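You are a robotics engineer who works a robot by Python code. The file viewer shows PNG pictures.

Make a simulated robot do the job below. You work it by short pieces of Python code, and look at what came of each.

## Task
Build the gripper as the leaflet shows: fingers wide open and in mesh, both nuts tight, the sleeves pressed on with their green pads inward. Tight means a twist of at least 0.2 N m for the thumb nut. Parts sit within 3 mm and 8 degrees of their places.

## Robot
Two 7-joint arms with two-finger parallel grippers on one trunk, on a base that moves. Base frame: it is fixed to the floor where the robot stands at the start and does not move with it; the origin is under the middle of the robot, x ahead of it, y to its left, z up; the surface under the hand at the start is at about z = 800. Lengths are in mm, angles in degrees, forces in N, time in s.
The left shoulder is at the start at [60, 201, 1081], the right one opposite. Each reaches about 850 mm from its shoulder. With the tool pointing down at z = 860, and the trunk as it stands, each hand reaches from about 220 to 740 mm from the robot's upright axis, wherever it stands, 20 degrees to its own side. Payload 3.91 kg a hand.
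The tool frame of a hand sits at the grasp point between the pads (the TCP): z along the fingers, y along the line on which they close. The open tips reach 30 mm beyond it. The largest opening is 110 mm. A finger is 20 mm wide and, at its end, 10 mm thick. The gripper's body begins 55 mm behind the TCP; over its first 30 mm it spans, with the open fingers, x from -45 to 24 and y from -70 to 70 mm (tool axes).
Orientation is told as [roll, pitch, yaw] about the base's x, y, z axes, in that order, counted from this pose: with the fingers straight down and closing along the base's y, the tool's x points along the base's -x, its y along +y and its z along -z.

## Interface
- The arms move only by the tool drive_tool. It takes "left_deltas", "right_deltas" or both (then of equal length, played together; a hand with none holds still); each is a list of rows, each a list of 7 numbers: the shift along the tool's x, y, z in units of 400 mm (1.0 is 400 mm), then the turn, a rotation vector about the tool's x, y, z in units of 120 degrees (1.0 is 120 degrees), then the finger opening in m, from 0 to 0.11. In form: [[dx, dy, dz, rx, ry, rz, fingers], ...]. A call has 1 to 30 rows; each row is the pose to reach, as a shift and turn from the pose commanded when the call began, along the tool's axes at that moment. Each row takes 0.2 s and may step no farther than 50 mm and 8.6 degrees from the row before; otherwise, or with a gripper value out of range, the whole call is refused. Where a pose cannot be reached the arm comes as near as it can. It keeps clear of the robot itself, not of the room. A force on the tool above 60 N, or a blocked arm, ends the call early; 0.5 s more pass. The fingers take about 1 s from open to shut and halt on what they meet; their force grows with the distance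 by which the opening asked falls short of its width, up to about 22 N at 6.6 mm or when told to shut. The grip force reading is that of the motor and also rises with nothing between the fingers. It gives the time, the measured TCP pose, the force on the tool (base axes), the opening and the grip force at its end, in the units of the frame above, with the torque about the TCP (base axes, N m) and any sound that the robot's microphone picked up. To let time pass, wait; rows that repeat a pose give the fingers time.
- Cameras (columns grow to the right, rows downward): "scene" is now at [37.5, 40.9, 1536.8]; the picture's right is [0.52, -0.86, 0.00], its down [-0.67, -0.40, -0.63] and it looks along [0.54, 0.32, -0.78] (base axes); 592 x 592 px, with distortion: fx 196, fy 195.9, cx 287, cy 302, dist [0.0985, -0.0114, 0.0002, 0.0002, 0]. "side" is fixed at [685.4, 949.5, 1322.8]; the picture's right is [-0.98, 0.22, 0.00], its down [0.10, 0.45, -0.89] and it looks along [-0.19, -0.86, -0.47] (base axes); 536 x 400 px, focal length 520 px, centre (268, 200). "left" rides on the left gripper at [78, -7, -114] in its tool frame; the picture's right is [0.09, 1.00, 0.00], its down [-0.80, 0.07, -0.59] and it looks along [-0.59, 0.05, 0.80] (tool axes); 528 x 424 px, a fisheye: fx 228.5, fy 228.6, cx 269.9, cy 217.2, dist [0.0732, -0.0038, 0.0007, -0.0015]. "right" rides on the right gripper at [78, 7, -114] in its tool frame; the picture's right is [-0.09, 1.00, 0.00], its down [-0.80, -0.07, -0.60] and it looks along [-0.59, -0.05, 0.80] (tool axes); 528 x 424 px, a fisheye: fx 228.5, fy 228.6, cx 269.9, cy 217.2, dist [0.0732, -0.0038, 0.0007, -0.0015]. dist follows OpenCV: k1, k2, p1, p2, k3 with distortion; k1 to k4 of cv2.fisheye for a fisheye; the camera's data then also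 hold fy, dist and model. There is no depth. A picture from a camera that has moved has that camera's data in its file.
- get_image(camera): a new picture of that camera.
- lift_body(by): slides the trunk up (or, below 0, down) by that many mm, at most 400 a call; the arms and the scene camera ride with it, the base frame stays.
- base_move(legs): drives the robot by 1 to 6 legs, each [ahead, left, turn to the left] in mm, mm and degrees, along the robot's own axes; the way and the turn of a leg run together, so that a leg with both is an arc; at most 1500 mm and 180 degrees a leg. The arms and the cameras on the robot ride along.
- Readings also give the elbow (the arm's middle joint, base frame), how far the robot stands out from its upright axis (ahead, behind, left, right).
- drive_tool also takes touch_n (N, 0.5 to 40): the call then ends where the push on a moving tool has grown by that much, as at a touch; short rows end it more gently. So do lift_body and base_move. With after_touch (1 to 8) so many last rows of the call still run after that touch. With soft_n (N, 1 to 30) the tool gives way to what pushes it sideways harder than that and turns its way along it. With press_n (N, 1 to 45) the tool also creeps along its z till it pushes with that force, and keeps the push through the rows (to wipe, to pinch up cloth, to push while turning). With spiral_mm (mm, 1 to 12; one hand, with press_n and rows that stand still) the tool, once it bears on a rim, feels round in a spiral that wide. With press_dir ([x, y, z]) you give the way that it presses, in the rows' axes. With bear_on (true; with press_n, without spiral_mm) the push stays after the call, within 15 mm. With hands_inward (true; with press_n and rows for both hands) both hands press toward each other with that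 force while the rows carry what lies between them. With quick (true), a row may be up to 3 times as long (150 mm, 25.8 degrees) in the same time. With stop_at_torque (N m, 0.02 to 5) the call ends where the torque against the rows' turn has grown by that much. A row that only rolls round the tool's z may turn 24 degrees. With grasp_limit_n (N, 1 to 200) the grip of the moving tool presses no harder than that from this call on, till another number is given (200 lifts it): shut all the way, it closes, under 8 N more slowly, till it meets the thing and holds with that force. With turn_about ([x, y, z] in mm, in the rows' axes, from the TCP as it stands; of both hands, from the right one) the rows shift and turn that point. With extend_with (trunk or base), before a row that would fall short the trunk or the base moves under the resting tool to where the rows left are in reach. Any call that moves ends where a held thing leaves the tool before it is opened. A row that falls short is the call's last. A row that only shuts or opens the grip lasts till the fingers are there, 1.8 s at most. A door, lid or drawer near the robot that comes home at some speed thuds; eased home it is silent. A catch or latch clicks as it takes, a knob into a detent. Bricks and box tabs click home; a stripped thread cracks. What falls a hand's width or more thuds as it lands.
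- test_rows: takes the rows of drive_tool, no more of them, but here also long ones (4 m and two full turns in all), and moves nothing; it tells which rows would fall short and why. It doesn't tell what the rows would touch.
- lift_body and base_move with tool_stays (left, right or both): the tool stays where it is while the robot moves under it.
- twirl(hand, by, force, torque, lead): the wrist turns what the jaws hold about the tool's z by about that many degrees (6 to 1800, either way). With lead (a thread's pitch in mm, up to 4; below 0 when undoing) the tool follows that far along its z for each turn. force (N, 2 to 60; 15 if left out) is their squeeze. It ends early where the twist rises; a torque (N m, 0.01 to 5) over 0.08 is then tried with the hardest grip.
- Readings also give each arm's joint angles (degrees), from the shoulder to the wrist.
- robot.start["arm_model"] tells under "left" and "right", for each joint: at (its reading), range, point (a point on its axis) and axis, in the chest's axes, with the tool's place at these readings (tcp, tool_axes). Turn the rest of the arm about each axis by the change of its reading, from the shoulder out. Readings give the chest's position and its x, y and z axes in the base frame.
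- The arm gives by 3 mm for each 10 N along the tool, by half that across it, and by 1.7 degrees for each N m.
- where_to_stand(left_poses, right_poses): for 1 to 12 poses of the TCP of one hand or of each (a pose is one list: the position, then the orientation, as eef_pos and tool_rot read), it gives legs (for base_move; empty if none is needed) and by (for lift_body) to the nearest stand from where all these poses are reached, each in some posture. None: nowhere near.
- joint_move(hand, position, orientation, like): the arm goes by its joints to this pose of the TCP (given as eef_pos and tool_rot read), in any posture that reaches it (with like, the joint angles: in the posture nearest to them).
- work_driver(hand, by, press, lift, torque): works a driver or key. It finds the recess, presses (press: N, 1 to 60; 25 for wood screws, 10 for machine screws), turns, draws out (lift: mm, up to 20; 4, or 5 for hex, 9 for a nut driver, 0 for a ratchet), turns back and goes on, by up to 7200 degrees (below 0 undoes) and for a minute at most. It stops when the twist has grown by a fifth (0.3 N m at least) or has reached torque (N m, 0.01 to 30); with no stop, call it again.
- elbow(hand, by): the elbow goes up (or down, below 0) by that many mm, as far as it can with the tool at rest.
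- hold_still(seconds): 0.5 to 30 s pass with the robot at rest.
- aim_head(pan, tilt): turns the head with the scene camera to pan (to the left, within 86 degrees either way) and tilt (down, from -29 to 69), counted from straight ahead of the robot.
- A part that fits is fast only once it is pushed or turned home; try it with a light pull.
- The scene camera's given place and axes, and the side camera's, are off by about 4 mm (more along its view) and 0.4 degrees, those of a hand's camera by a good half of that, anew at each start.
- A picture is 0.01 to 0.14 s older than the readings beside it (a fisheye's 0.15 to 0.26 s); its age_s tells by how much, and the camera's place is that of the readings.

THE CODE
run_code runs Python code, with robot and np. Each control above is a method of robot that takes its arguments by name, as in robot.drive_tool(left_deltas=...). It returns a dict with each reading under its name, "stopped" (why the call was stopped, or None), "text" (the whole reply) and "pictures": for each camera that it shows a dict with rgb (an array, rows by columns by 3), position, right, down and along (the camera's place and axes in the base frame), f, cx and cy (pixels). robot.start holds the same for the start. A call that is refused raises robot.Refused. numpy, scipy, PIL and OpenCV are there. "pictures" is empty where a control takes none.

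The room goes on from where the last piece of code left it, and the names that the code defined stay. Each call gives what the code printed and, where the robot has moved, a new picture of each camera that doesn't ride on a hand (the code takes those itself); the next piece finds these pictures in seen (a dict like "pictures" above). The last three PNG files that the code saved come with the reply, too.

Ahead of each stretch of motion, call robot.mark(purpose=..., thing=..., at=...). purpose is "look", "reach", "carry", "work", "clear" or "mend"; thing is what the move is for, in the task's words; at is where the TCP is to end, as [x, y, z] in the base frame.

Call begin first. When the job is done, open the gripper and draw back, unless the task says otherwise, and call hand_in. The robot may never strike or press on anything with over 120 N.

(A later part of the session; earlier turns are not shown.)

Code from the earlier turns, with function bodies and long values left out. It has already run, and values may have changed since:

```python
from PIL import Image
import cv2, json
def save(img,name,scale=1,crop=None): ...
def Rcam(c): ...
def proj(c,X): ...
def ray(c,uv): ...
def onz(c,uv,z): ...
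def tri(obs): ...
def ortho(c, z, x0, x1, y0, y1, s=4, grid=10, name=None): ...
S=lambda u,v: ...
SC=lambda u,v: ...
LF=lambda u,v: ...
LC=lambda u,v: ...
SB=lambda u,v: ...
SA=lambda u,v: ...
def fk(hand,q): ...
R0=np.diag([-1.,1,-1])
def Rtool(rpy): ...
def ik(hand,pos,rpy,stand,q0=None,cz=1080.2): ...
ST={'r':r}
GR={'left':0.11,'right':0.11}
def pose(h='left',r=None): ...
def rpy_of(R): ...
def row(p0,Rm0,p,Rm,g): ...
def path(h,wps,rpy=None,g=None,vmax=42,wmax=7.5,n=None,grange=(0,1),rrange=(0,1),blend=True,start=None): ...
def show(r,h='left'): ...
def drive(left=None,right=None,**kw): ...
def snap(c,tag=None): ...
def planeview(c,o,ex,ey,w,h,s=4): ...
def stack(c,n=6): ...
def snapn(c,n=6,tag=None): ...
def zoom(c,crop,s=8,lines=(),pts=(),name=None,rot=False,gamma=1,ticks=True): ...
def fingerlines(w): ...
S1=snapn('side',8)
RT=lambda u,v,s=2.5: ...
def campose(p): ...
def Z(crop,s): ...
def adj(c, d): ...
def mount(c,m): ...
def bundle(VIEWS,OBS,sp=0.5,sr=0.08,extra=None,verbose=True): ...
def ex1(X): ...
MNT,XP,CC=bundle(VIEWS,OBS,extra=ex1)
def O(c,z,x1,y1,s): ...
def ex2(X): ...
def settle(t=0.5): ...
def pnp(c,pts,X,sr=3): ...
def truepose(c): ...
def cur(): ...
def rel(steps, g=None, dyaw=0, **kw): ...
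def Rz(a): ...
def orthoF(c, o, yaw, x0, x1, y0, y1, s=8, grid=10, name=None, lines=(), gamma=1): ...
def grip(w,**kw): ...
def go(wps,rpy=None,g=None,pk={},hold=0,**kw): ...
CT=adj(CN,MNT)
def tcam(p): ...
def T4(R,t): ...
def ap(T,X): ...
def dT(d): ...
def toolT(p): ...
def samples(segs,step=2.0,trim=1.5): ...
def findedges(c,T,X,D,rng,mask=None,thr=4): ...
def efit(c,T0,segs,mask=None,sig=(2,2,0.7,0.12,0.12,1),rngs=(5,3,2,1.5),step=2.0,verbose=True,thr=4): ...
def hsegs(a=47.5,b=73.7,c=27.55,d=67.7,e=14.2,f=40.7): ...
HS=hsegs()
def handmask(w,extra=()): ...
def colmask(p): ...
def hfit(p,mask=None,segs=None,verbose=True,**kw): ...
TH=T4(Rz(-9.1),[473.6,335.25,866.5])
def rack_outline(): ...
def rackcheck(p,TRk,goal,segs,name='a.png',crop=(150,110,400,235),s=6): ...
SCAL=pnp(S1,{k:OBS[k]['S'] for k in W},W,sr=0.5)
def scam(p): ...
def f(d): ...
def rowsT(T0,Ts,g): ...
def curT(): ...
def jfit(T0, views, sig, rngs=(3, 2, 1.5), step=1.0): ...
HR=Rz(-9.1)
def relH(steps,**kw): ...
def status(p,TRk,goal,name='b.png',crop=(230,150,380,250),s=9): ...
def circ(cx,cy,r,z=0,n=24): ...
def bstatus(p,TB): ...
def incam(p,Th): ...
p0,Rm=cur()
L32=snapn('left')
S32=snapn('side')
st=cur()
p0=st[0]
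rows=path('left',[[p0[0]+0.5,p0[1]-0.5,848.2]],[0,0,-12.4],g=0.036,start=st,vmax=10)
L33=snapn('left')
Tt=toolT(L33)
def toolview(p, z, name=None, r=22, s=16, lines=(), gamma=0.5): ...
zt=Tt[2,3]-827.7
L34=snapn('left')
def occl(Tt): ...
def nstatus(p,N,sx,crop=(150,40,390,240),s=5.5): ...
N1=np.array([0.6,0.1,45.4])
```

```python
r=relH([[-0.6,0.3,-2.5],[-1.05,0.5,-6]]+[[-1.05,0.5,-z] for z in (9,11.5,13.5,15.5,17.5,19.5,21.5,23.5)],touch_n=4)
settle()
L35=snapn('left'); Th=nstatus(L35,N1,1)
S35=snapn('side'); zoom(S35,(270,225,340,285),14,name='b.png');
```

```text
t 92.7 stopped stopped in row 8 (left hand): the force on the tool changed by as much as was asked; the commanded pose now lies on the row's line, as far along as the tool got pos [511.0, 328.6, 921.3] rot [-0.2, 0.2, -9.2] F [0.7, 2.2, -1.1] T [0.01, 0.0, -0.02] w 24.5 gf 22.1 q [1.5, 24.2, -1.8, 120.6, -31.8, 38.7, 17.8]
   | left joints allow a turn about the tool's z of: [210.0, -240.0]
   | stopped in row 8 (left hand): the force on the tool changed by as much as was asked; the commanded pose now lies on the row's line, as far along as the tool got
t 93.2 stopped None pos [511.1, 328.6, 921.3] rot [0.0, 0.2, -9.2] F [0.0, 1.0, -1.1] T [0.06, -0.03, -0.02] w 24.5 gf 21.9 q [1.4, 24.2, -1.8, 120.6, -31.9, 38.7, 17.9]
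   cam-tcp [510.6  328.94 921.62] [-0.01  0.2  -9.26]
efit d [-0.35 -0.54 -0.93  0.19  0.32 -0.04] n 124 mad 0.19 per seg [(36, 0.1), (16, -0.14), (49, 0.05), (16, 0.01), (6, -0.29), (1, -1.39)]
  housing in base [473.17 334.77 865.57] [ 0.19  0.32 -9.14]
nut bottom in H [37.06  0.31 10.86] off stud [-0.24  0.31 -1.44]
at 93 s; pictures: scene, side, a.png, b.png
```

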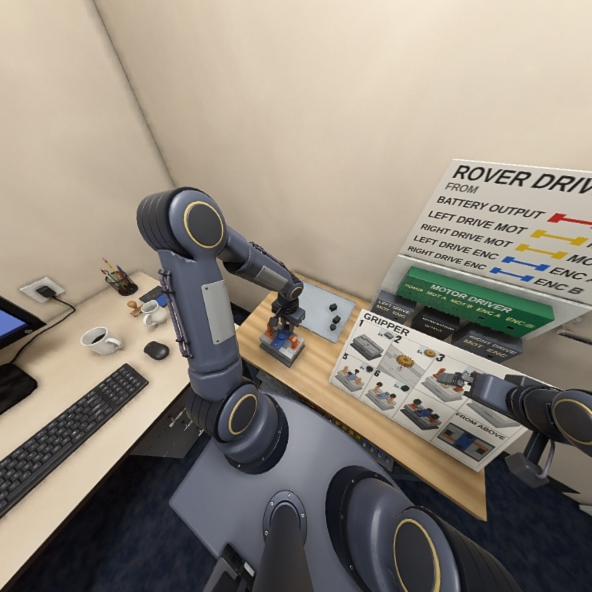

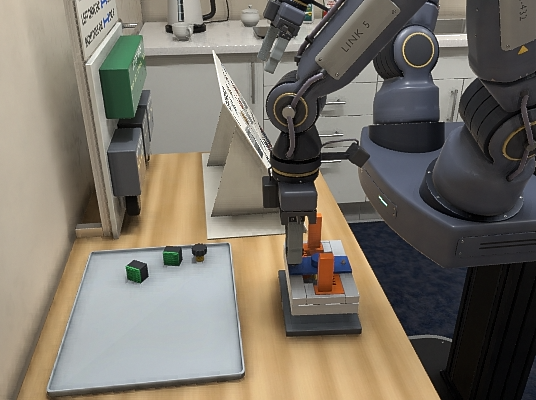

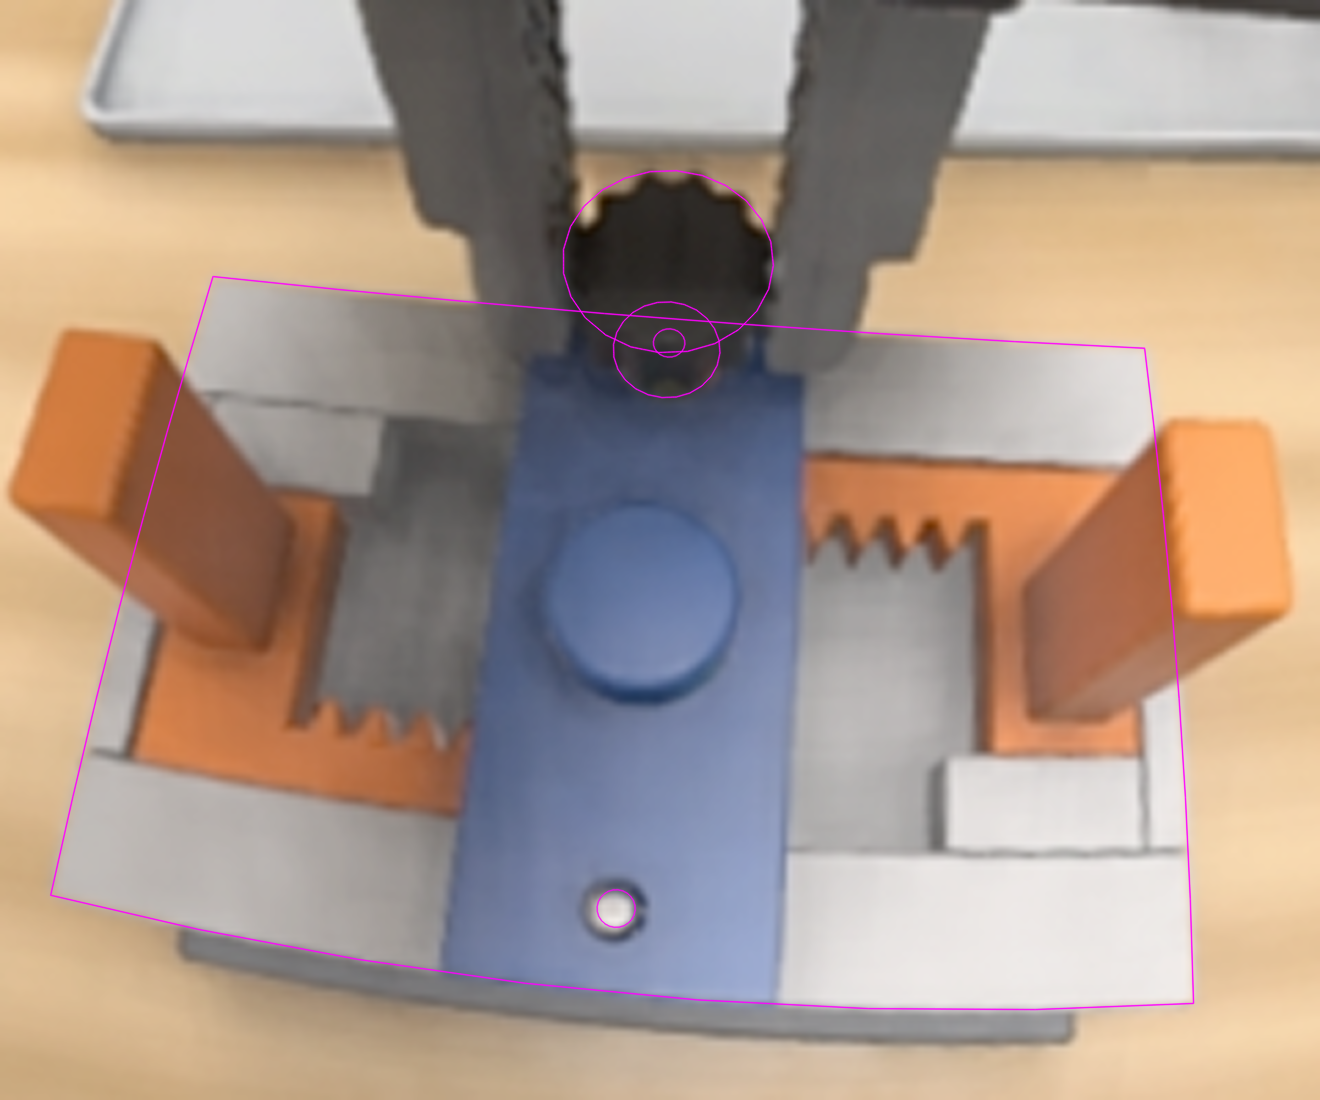

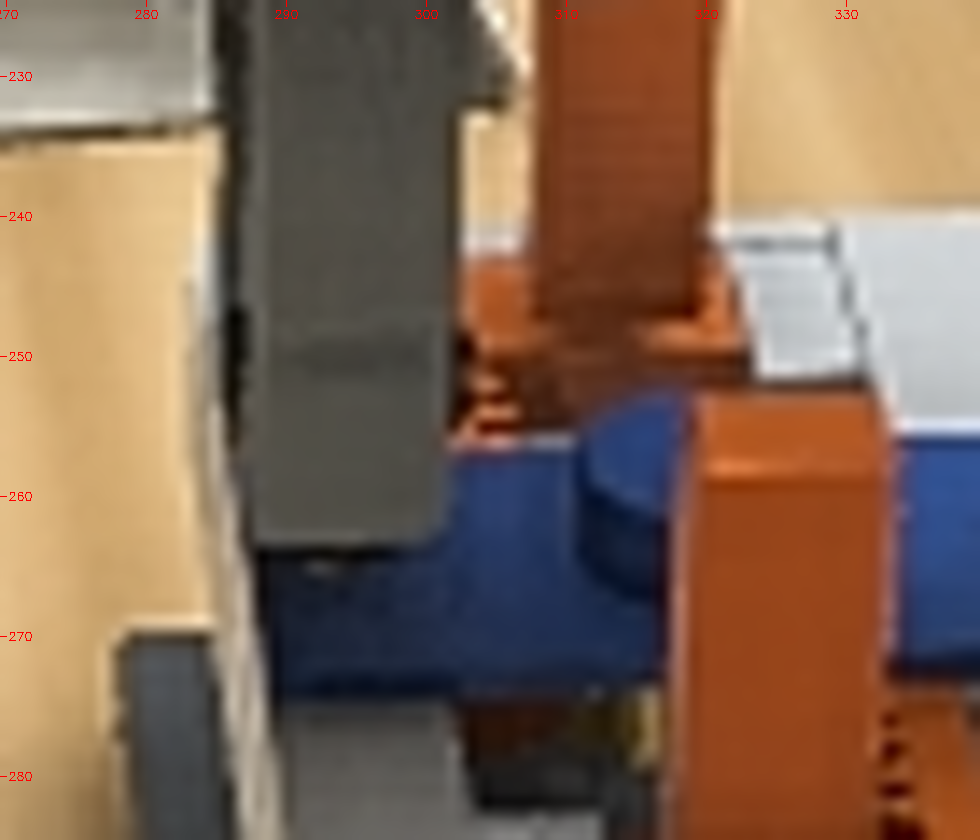

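```python
robot.mark(purpose='work',thing='first thumb nut',at=[511,329,915])
rows=[[0,0,0,0,0,0,0.0]]*2+[[0,0,0,0,0,a/120,0.0] for a in (8,22,40,60,80,100,120,140,160,178,192,200)]
try:
    r=drive(rows,press_n=5,stop_at_torque=0.15,turn_about=[0.5,0.1,0])
except robot.Refused as e:
    print('refused',e)
    r=drive(rows,press_n=5,stop_at_torque=0.15)
settle()
L36=snapn('left'); save(np.rot90(L36['rgb'],2),'a.png',2)
S36=snapn('side'); zoom(S36,(270,225,340,285),14,name='b.png');
```

```text
t 96.4 stopped None pos [506.7, 330.0, 922.0] rot [-0.1, -0.3, 151.3] F [-5.4, 2.6, 4.4] T [0.03, 0.02, 0.04] w 24.5 gf 21.6 q [32.4, 28.5, 35.6, 121.0, -51.8, 49.1, -164.4]
   | left joints allow a turn about the tool's z of: [10.0, -360.0]
t 96.9 stopped None pos [506.7, 330.0, 922.0] rot [-0.2, -0.4, 151.3] F [-6.6, 1.8, 5.0] T [0.04, 0.01, 0.02] w 24.5 gf 22.4 q [32.4, 28.5, 35.6, 121.0, -51.9, 49.2, -164.4]
   cam-tcp [506.65 330.9  921.19] [-1.3000e-01 -4.5000e-01  1.5127e+02]
at 97 s; pictures: scene, side, a.png, b.png
```

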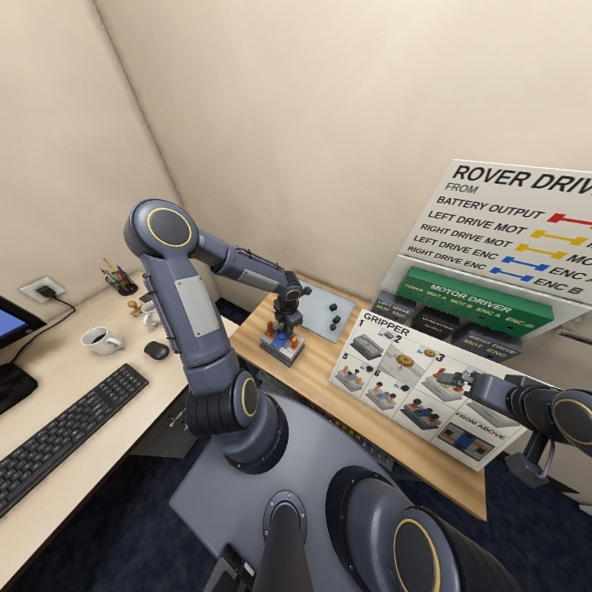

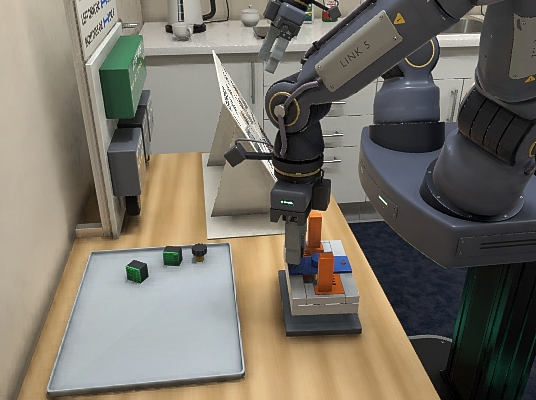

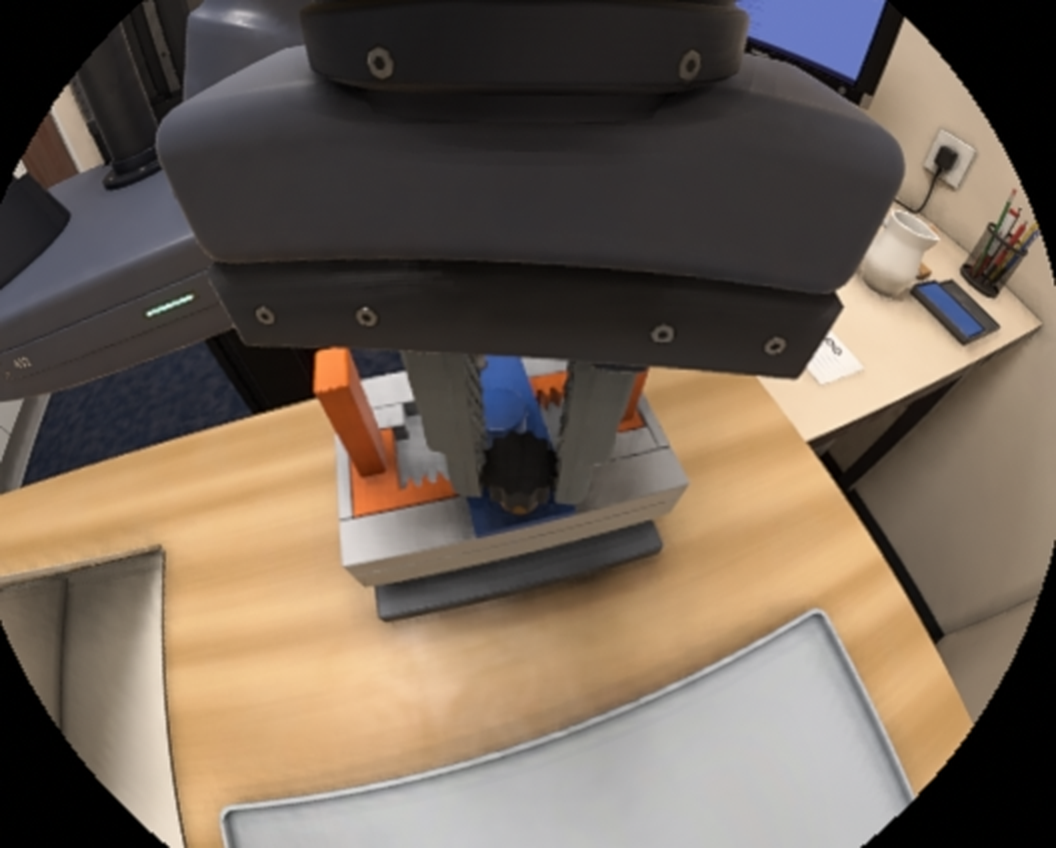

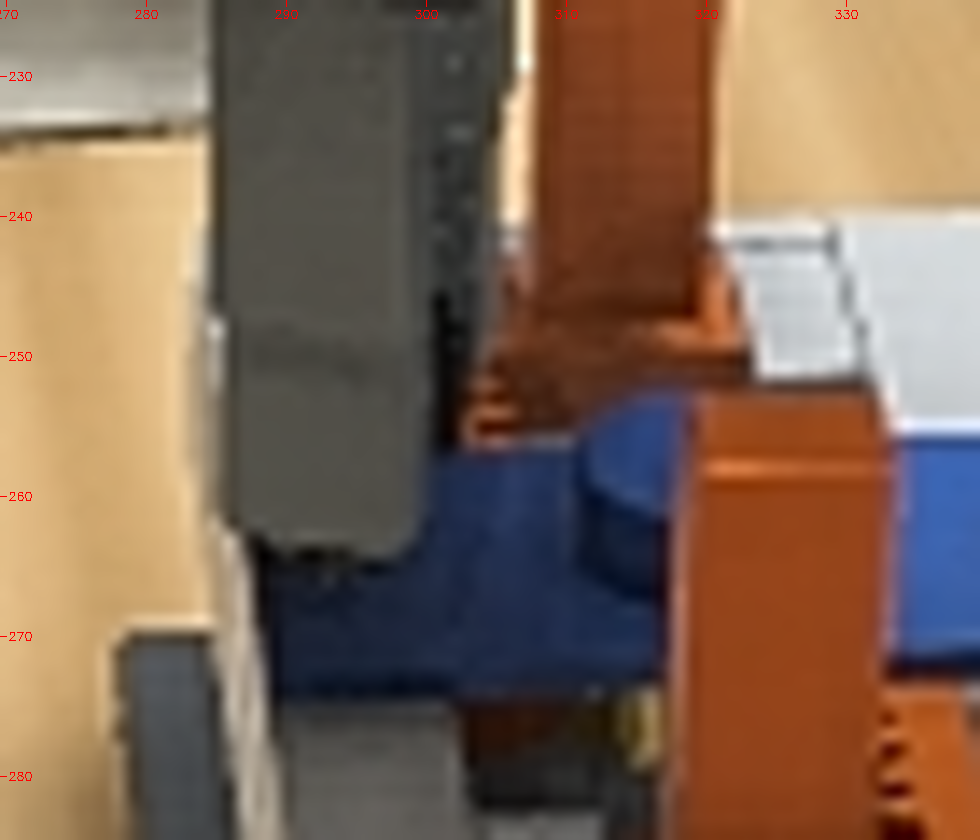

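```python
def nstat2(p,sx,name='a.png',crop=(160,100,390,250),s=6,shift=(0,0,0)):
    m=np.zeros((424,528),np.uint8); cv2.fillConvexPoly(m,cv2.convexHull(np.round(proj(CT,np.r_[circ(0,0,15,15),circ(0,0,15,31),circ(0,0,9,46)])).astype(np.int32)),1)
    Tt=T4(np.eye(3),shift)@toolT(p)
    msk=occl(Tt)|(cv2.dilate(m,np.ones((5,5),np.uint8))>0)|handmask(p['w'])|colmask(p)
    Th=efit(tcam(p),np.linalg.inv(Tt)@TH,HS[:4]+HS[8:12],msk,sig=(3,3,1.0,0.2,0.2,1),rngs=(6,3,2,1.5))
    Ti=np.linalg.inv(Th); print('tcp in H',np.round(Ti[:3,3],2),'stud top in tool',np.round(ap(Th,[sx*37.3,0,12.3]),2),'true tcp',np.round((TH@Ti)[:3,3],1))
    zoom(tcam(p),crop,s,[ap(Th,q) for q in HS],name=name,rot=True,ticks=False,gamma=0.7)
    return Th
Th=nstat2(L36,1)
a=toolview(L35,19.9,lines=[circ(-0.6,0.1,13)]); b=toolview(L36,19.9,lines=[circ(-0.6,0.1,13)]); Image.fromarray(np.hstack([a,b])).save('b.png')
```

```text
efit d [-4.07  1.38 -0.6   0.03 -0.04 -0.05] n 81 mad 0.12 per seg [(46, 0.02), (16, -0.01), (3, 0.08), (14, 0.01), None, (2, 0.04), None, None]
tcp in H [37.42 -0.39 55.26] stud top in tool [ 0.11 -0.26 42.96] true tcp [510.5 328.9 921.8]
at 97 s; pictures: a.png, b.png
```

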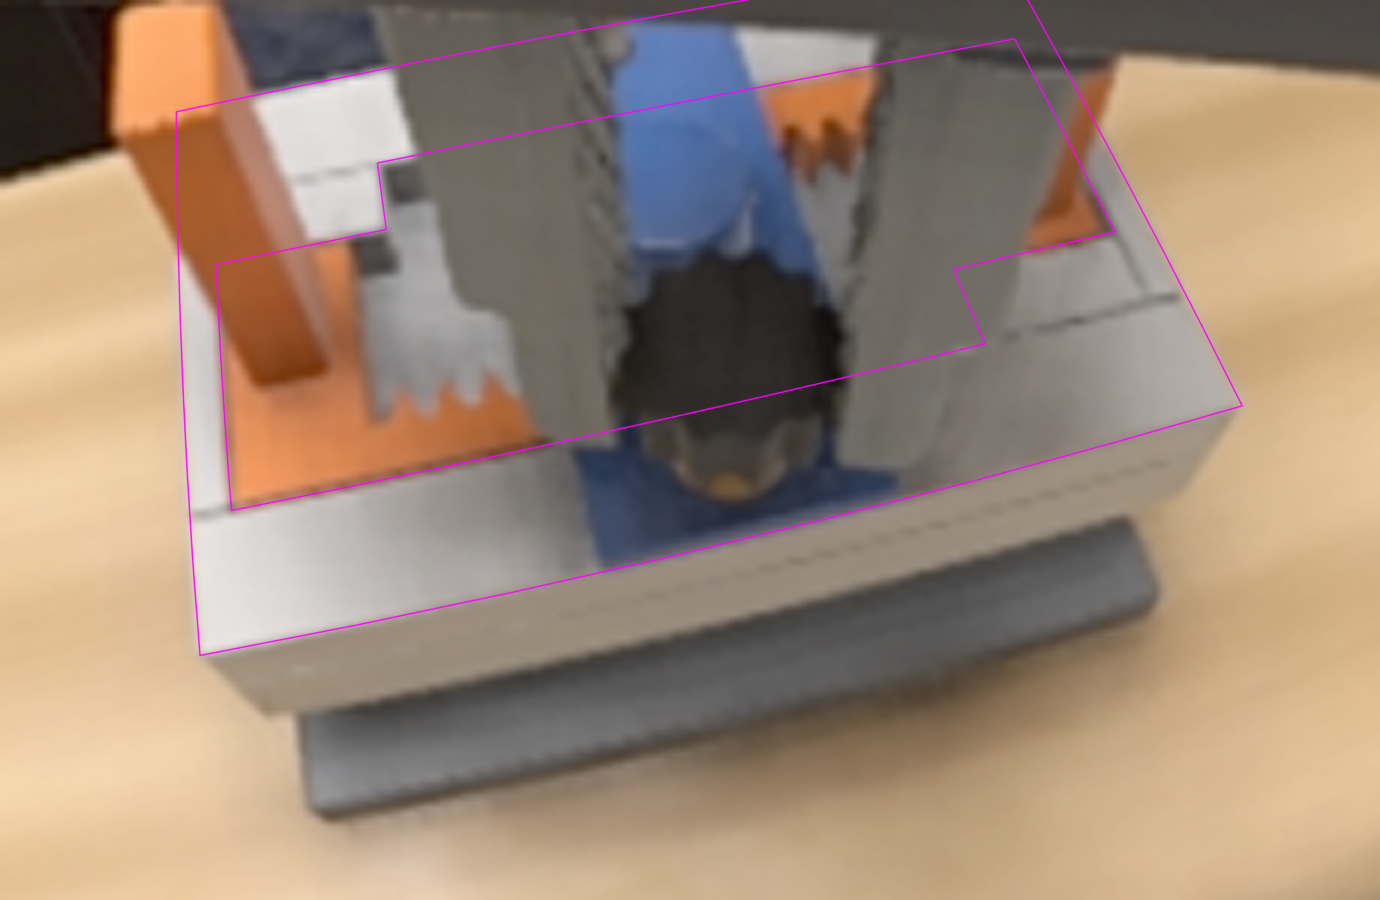

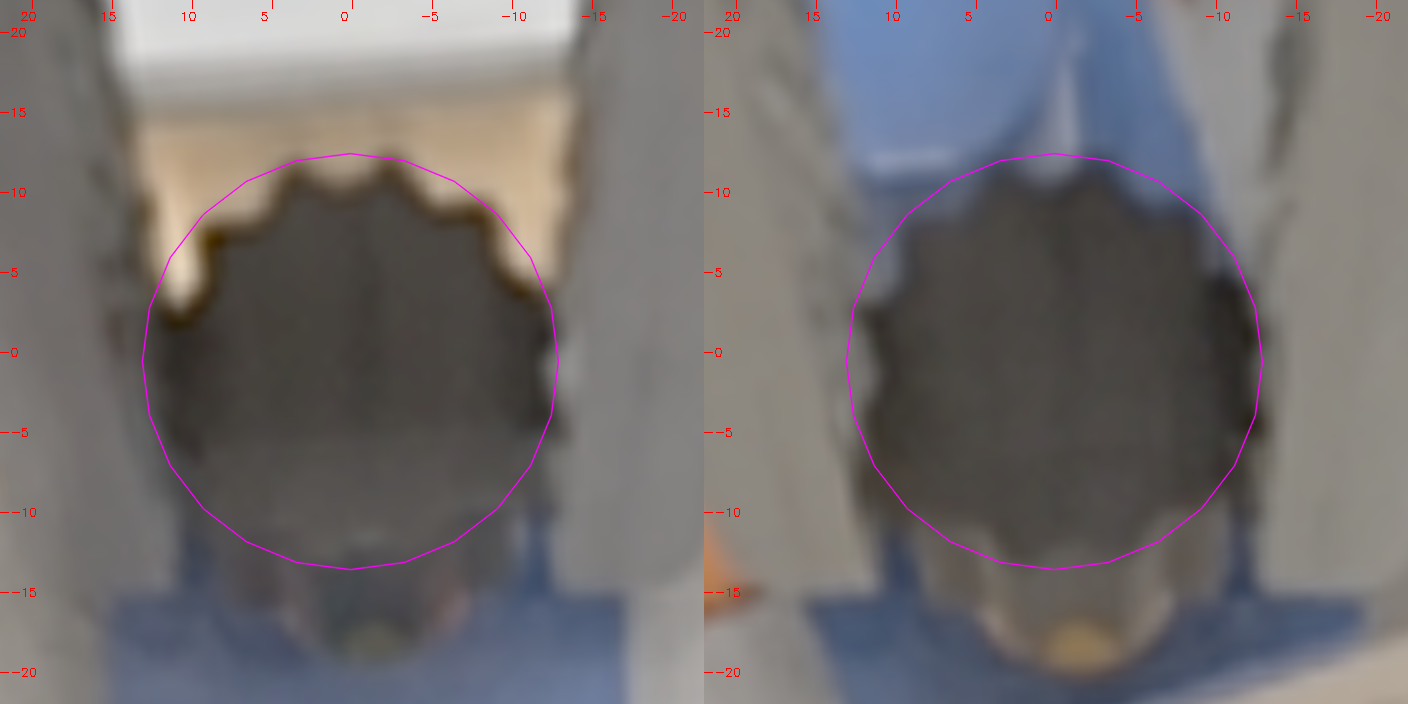

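```python
r=rel([[-0.6,0.2,1.5],[-0.9,0.3,3.0],[-0.9,0.3,3.0],[-0.9,0.3,3.0],[-0.9,0.3,3.0]])
print([l for l in r['text'].split('\n') if 'mean' in l])
L37=snapn('left'); Th=nstat2(L37,1,shift=(4,-1.4,0.6))
```

```text
t 97.9 stopped None pos [506.7, 330.0, 922.0] rot [-0.3, -0.6, 151.2] F [-2.5, -0.3, -4.4] T [0.08, -0.03, 0.02] w 24.5 gf 22.0 q [32.4, 28.3, 35.6, 121.2, -51.9, 49.1, -164.4]
   | left joints allow a turn about the tool's z of: [10.0, -360.0]
['left_mean force: [-2.57, -0.66, -4.67]', 'right_mean force: [0.03, -0.09, 0.07]']
efit d [ 0.04  0.72 -0.05  0.02 -0.03 -0.08] n 85 mad 0.11 per seg [(47, 0.01), (17, -0.03), (2, -0.01), (18, 0.02), None, (1, 0.13), None, None]
tcp in H [37.47 -0.48 55.3 ] stud top in tool [ 0.09 -0.27 43.  ] true tcp [510.5 328.8 921.8]
at 98 s; pictures: scene, side, a.png
```

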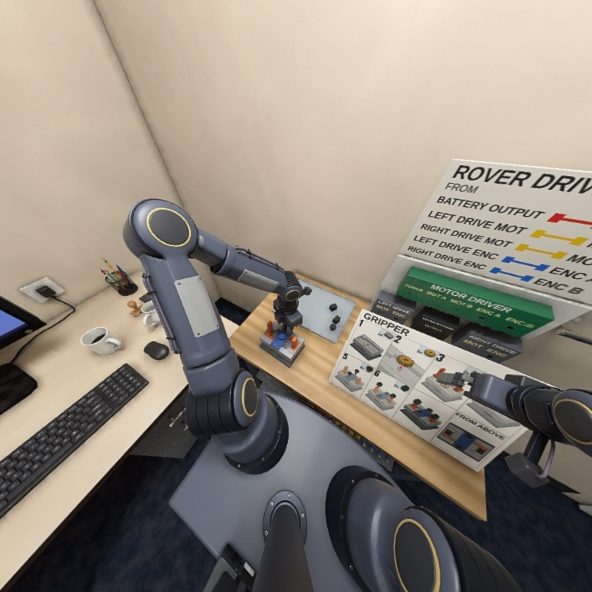

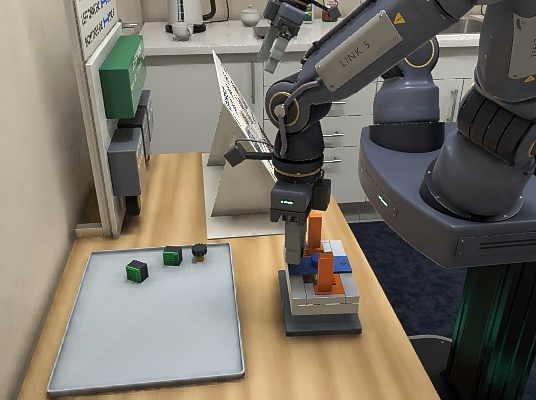

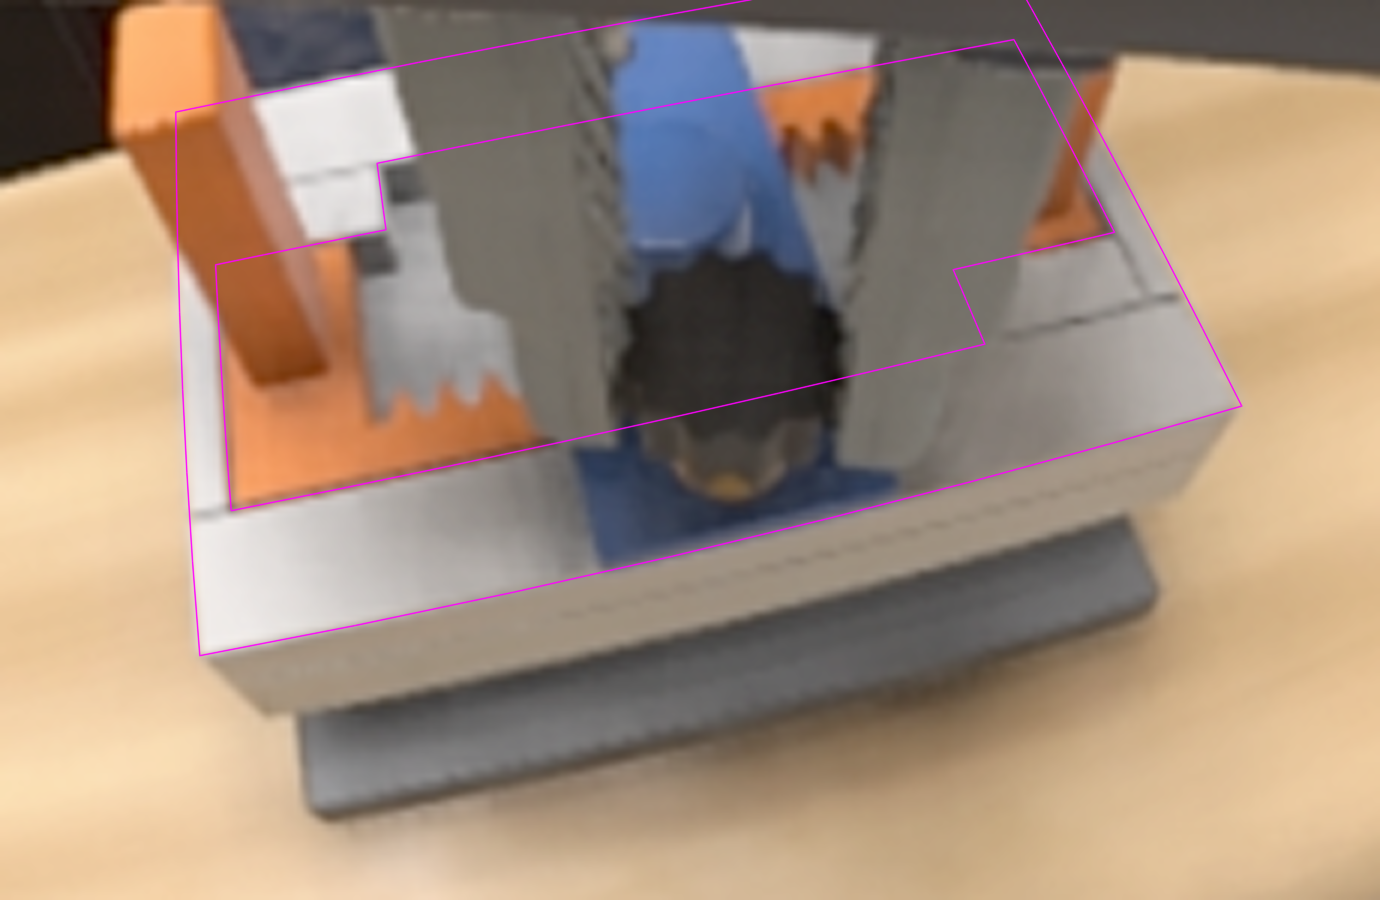

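```python
p0,Rm=cur(); sh_=list(Rm.T@np.array([-0.35,-0.1,-1.4])/400)
rows=[sh_+[0,0,0,0.0],sh_+[0,0,0,0.034]]+[sh_+[0,0,-a/120,0.034] for a in (12,34,57,80,103,126,149,172,195,217,233,240)]
r=drive(rows)
settle()
L38=snapn('left'); Th=nstat2(L38,1)
toolview(L38,19.9,'b.png',lines=[circ(0,0,13)]);
```

```text
t 101.5 stopped None pos [506.8, 329.9, 922.3] rot [0.1, 0.1, 31.1] F [0.5, -0.1, 0.0] T [0.01, 0.01, 0.0] w 34.5 gf 0.0 q [-7.4, 24.3, -12.5, 121.2, -25.7, 36.4, 52.7]
   | left joints allow a turn about the tool's z of: [250.0, -200.0]
t 102.0 stopped None pos [506.7, 330.1, 922.2] rot [0.1, 0.1, 30.9] F [-0.3, 0.8, -0.4] T [-0.01, 0.01, 0.01] w 34.5 gf 0.0 q [-7.3, 24.3, -12.4, 121.3, -25.7, 36.4, 52.4]
   cam-tcp [506.87 330.24 922.27] [ 0.12  0.11 30.9 ]
efit d [-1.14  0.84 -0.78  0.42 -0.05 -0.08] n 112 mad 0.11 per seg [(24, -0.01), (15, -0.06), (45, 0.02), (20, 0.14), None, (2, -1.55), (6, -0.68), None]
tcp in H [34.82 -0.06 56.53] stud top in tool [-2.25 -1.42 44.22] true tcp [508.  329.7 923. ]
at 102 s; pictures: scene, side, a.png, b.png
```

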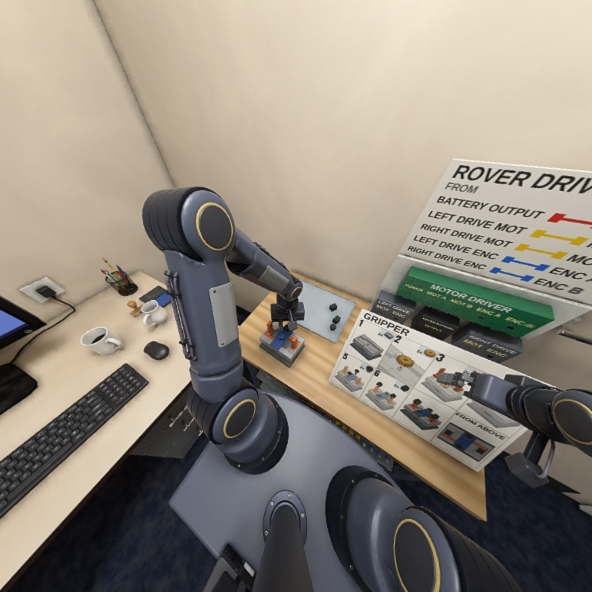

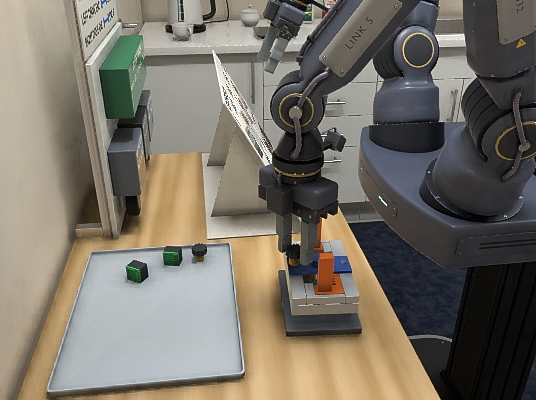

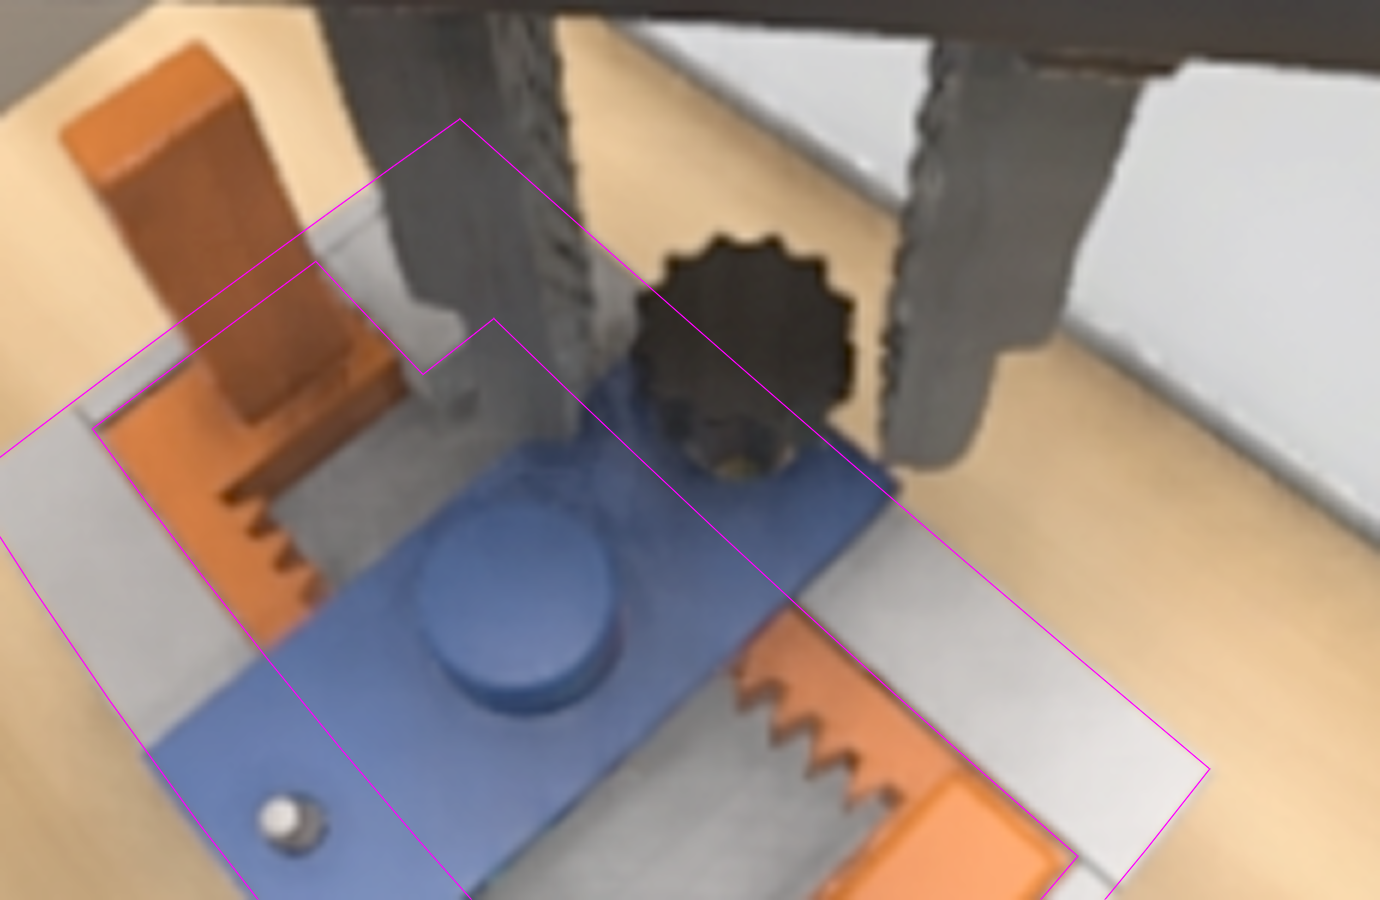

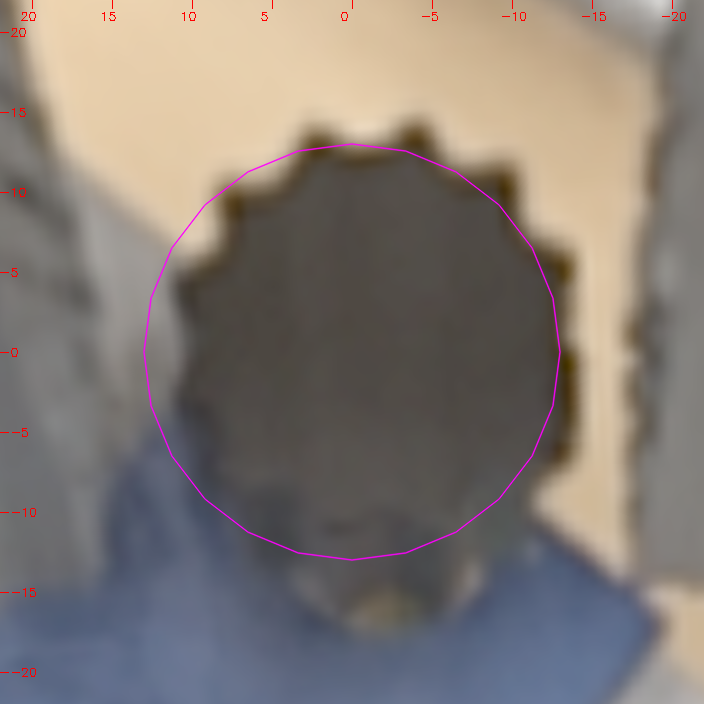

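```python
drive([[-2.1/400,-1.3/400,1.0/400,0,0,0,0.034]]*2)
r=robot.twirl(hand='left',by=720,force=15,torque=0.3,lead=1.0); ST['r']=r; show(r)
settle()
GR['left']=ST['r']['left_gripper_width']/1000
L39=snapn('left'); Th=nstat2(L39,1)
toolview(L39,19.9,'b.png',lines=[circ(0,0,13)]);
S39=snapn('side'); zoom(S39,(270,225,340,285),14,name='c.png');
```

```text
t 102.5 stopped None pos [510.8, 329.6, 920.8] rot [0.1, 0.2, 30.9] F [0.3, -0.3, -0.4] T [-0.01, -0.04, 0.0] w 34.5 gf 0.2 q [-7.2, 24.7, -12.3, 120.8, -25.6, 36.5, 52.3]
   | left joints allow a turn about the tool's z of: [250.0, -200.0]
t 142.0 stopped None pos [507.9, 329.1, 918.0] rot [-0.1, -0.3, -148.9] F [0.5, 1.1, -0.2] T [-0.04, -0.02, 0.0] w 38.5 gf 0.1 q [19.0, 25.4, 19.1, 121.3, -43.7, 43.0, -111.3]
   | fingers rolled: 720.0
   | strokes: 5
t 142.5 stopped None pos [507.9, 329.0, 918.0] rot [-0.1, -0.3, -148.9] F [0.1, 0.0, 0.0] T [0.0, 0.0, -0.02] w 38.5 gf 0.1 q [19.0, 25.4, 19.1, 121.3, -43.7, 43.0, -111.3]
   cam-tcp [507.27 329.22 918.96] [-1.0000e-01 -1.6000e-01 -1.4889e+02]
efit d [ 3.36 -0.2  -0.64  0.11  0.05 -0.38] n 62 mad 0.15 per seg [(27, -0.05), (24, -0.04), (1, -0.95), None, (4, 0.43), None, (2, 0.62), (4, -0.1)]
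tcp in H [30.79 -0.12 53.13] stud top in tool [ 5.16  4.13 40.82] true tcp [504.  330.3 919.6]
at 143 s; pictures: scene, side, a.png, b.png, c.png
```

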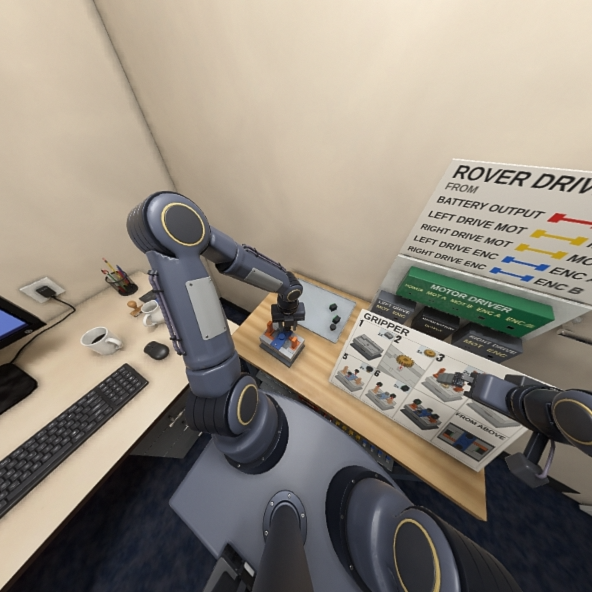

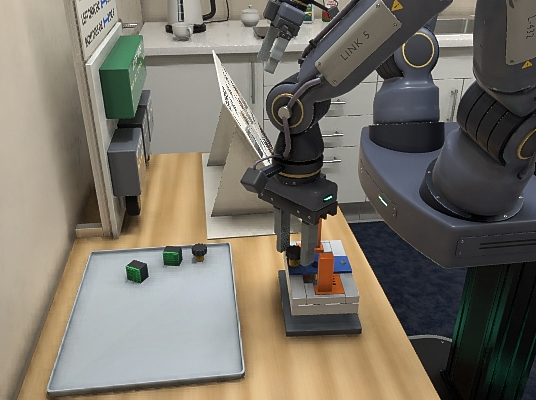

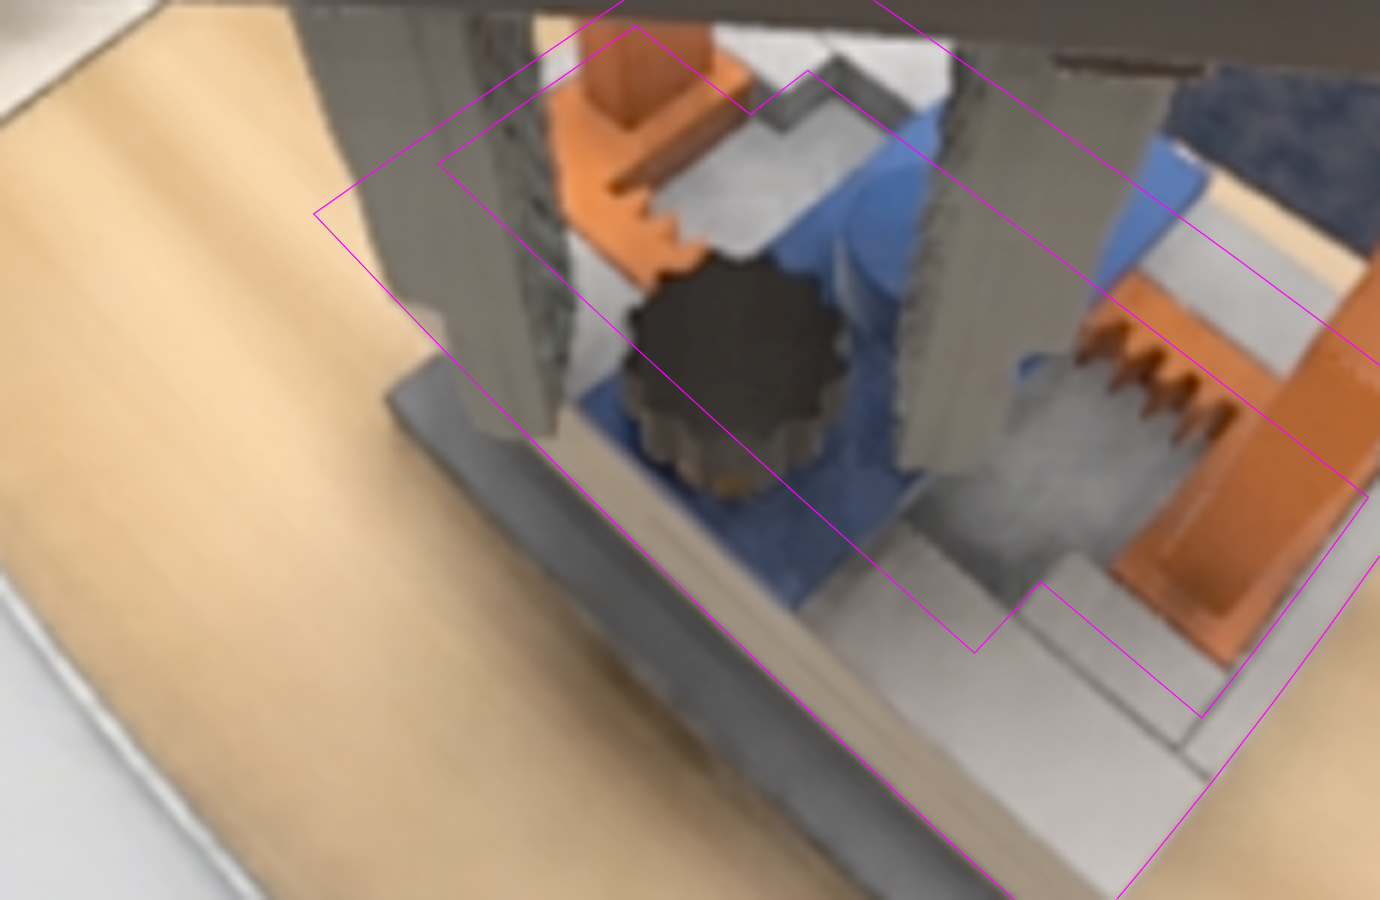

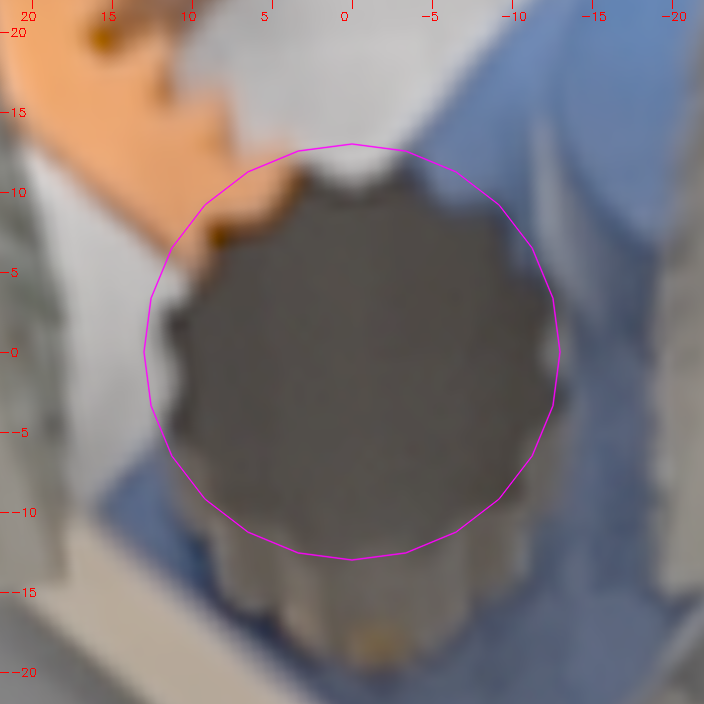

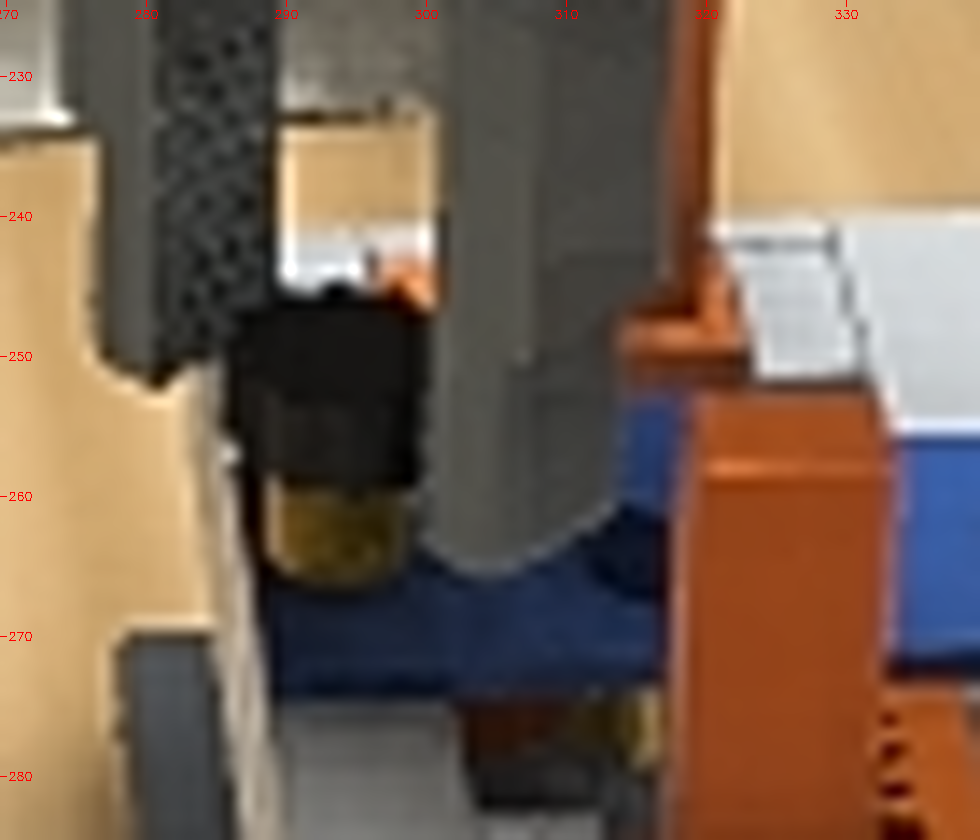

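```python
def nutlines(sx,zb): return [ap(TH,circ(sx*37.3,0,7.3,zb)),ap(TH,circ(sx*37.3,0,12.7,zb+25.5)),ap(TH,circ(sx*37.3,0,12.7,zb+15.5))]
for zb in (4,5,6,7,8,9,10): print(zb,[ (round(proj(SCAL,l)[:,1].min(),1),round(proj(SCAL,l)[:,1].max(),1)) for l in nutlines(1,zb)])
ims=[zoom(scam(S39),(280,238,310,272),16,nutlines(1,zb),gamma=0.7) for zb in (7.8,)]+[zoom(scam(S39),(280,238,310,272),16,gamma=0.7)]
T0=T4(np.eye(3),[703.9,243.6,802.2])
ims.append(zoom(scam(S1),(148,262,178,296),16,[ap(T0,circ(0,0,7.3,0)),ap(T0,circ(0,0,12.7,25.5)),ap(T0,circ(0,0,12.7,15.5))],gamma=0.7))
Image.fromarray(np.hstack(ims)).save('a.png')
Th=nstat2(L39,1,name='b.png',shift=(3,-0.5,0))
```

```text
4 [(np.float64(262.4), np.float64(268.0)), (np.float64(246.2), np.float64(255.6)), (np.float64(251.8), np.float64(261.3))]
5 [(np.float64(261.9), np.float64(267.4)), (np.float64(245.6), np.float64(255.0)), (np.float64(251.3), np.float64(260.8))]
6 [(np.float64(261.3), np.float64(266.9)), (np.float64(245.1), np.float64(254.5)), (np.float64(250.7), np.float64(260.2))]
7 [(np.float64(260.8), np.float64(266.3)), (np.float64(244.5), np.float64(253.9)), (np.float64(250.2), np.float64(259.6))]
8 [(np.float64(260.2), np.float64(265.8)), (np.float64(243.9), np.float64(253.3)), (np.float64(249.6), np.float64(259.1))]
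9 [(np.float64(259.7), np.float64(265.2)), (np.float64(243.4), np.float64(252.7)), (np.float64(249.0), np.float64(258.5))]
10 [(np.float64(259.1), np.float64(264.6)), (np.float64(242.8), np.float64(252.1)), (np.float64(248.5), np.float64(257.9))]
efit d [-1.05 -0.4   2.18 -0.02  3.85  0.06] n 57 mad 0.26 per seg [(24, -0.03), (21, 0.11), (6, -0.42), None, None, None, None, (6, -0.54)]
tcp in H [34.83 -0.31 52.74] stud top in tool [ 0.11 -0.32 40.51] true tcp [507.9 329.4 919.2]
at 143 s; pictures: a.png, b.png
```

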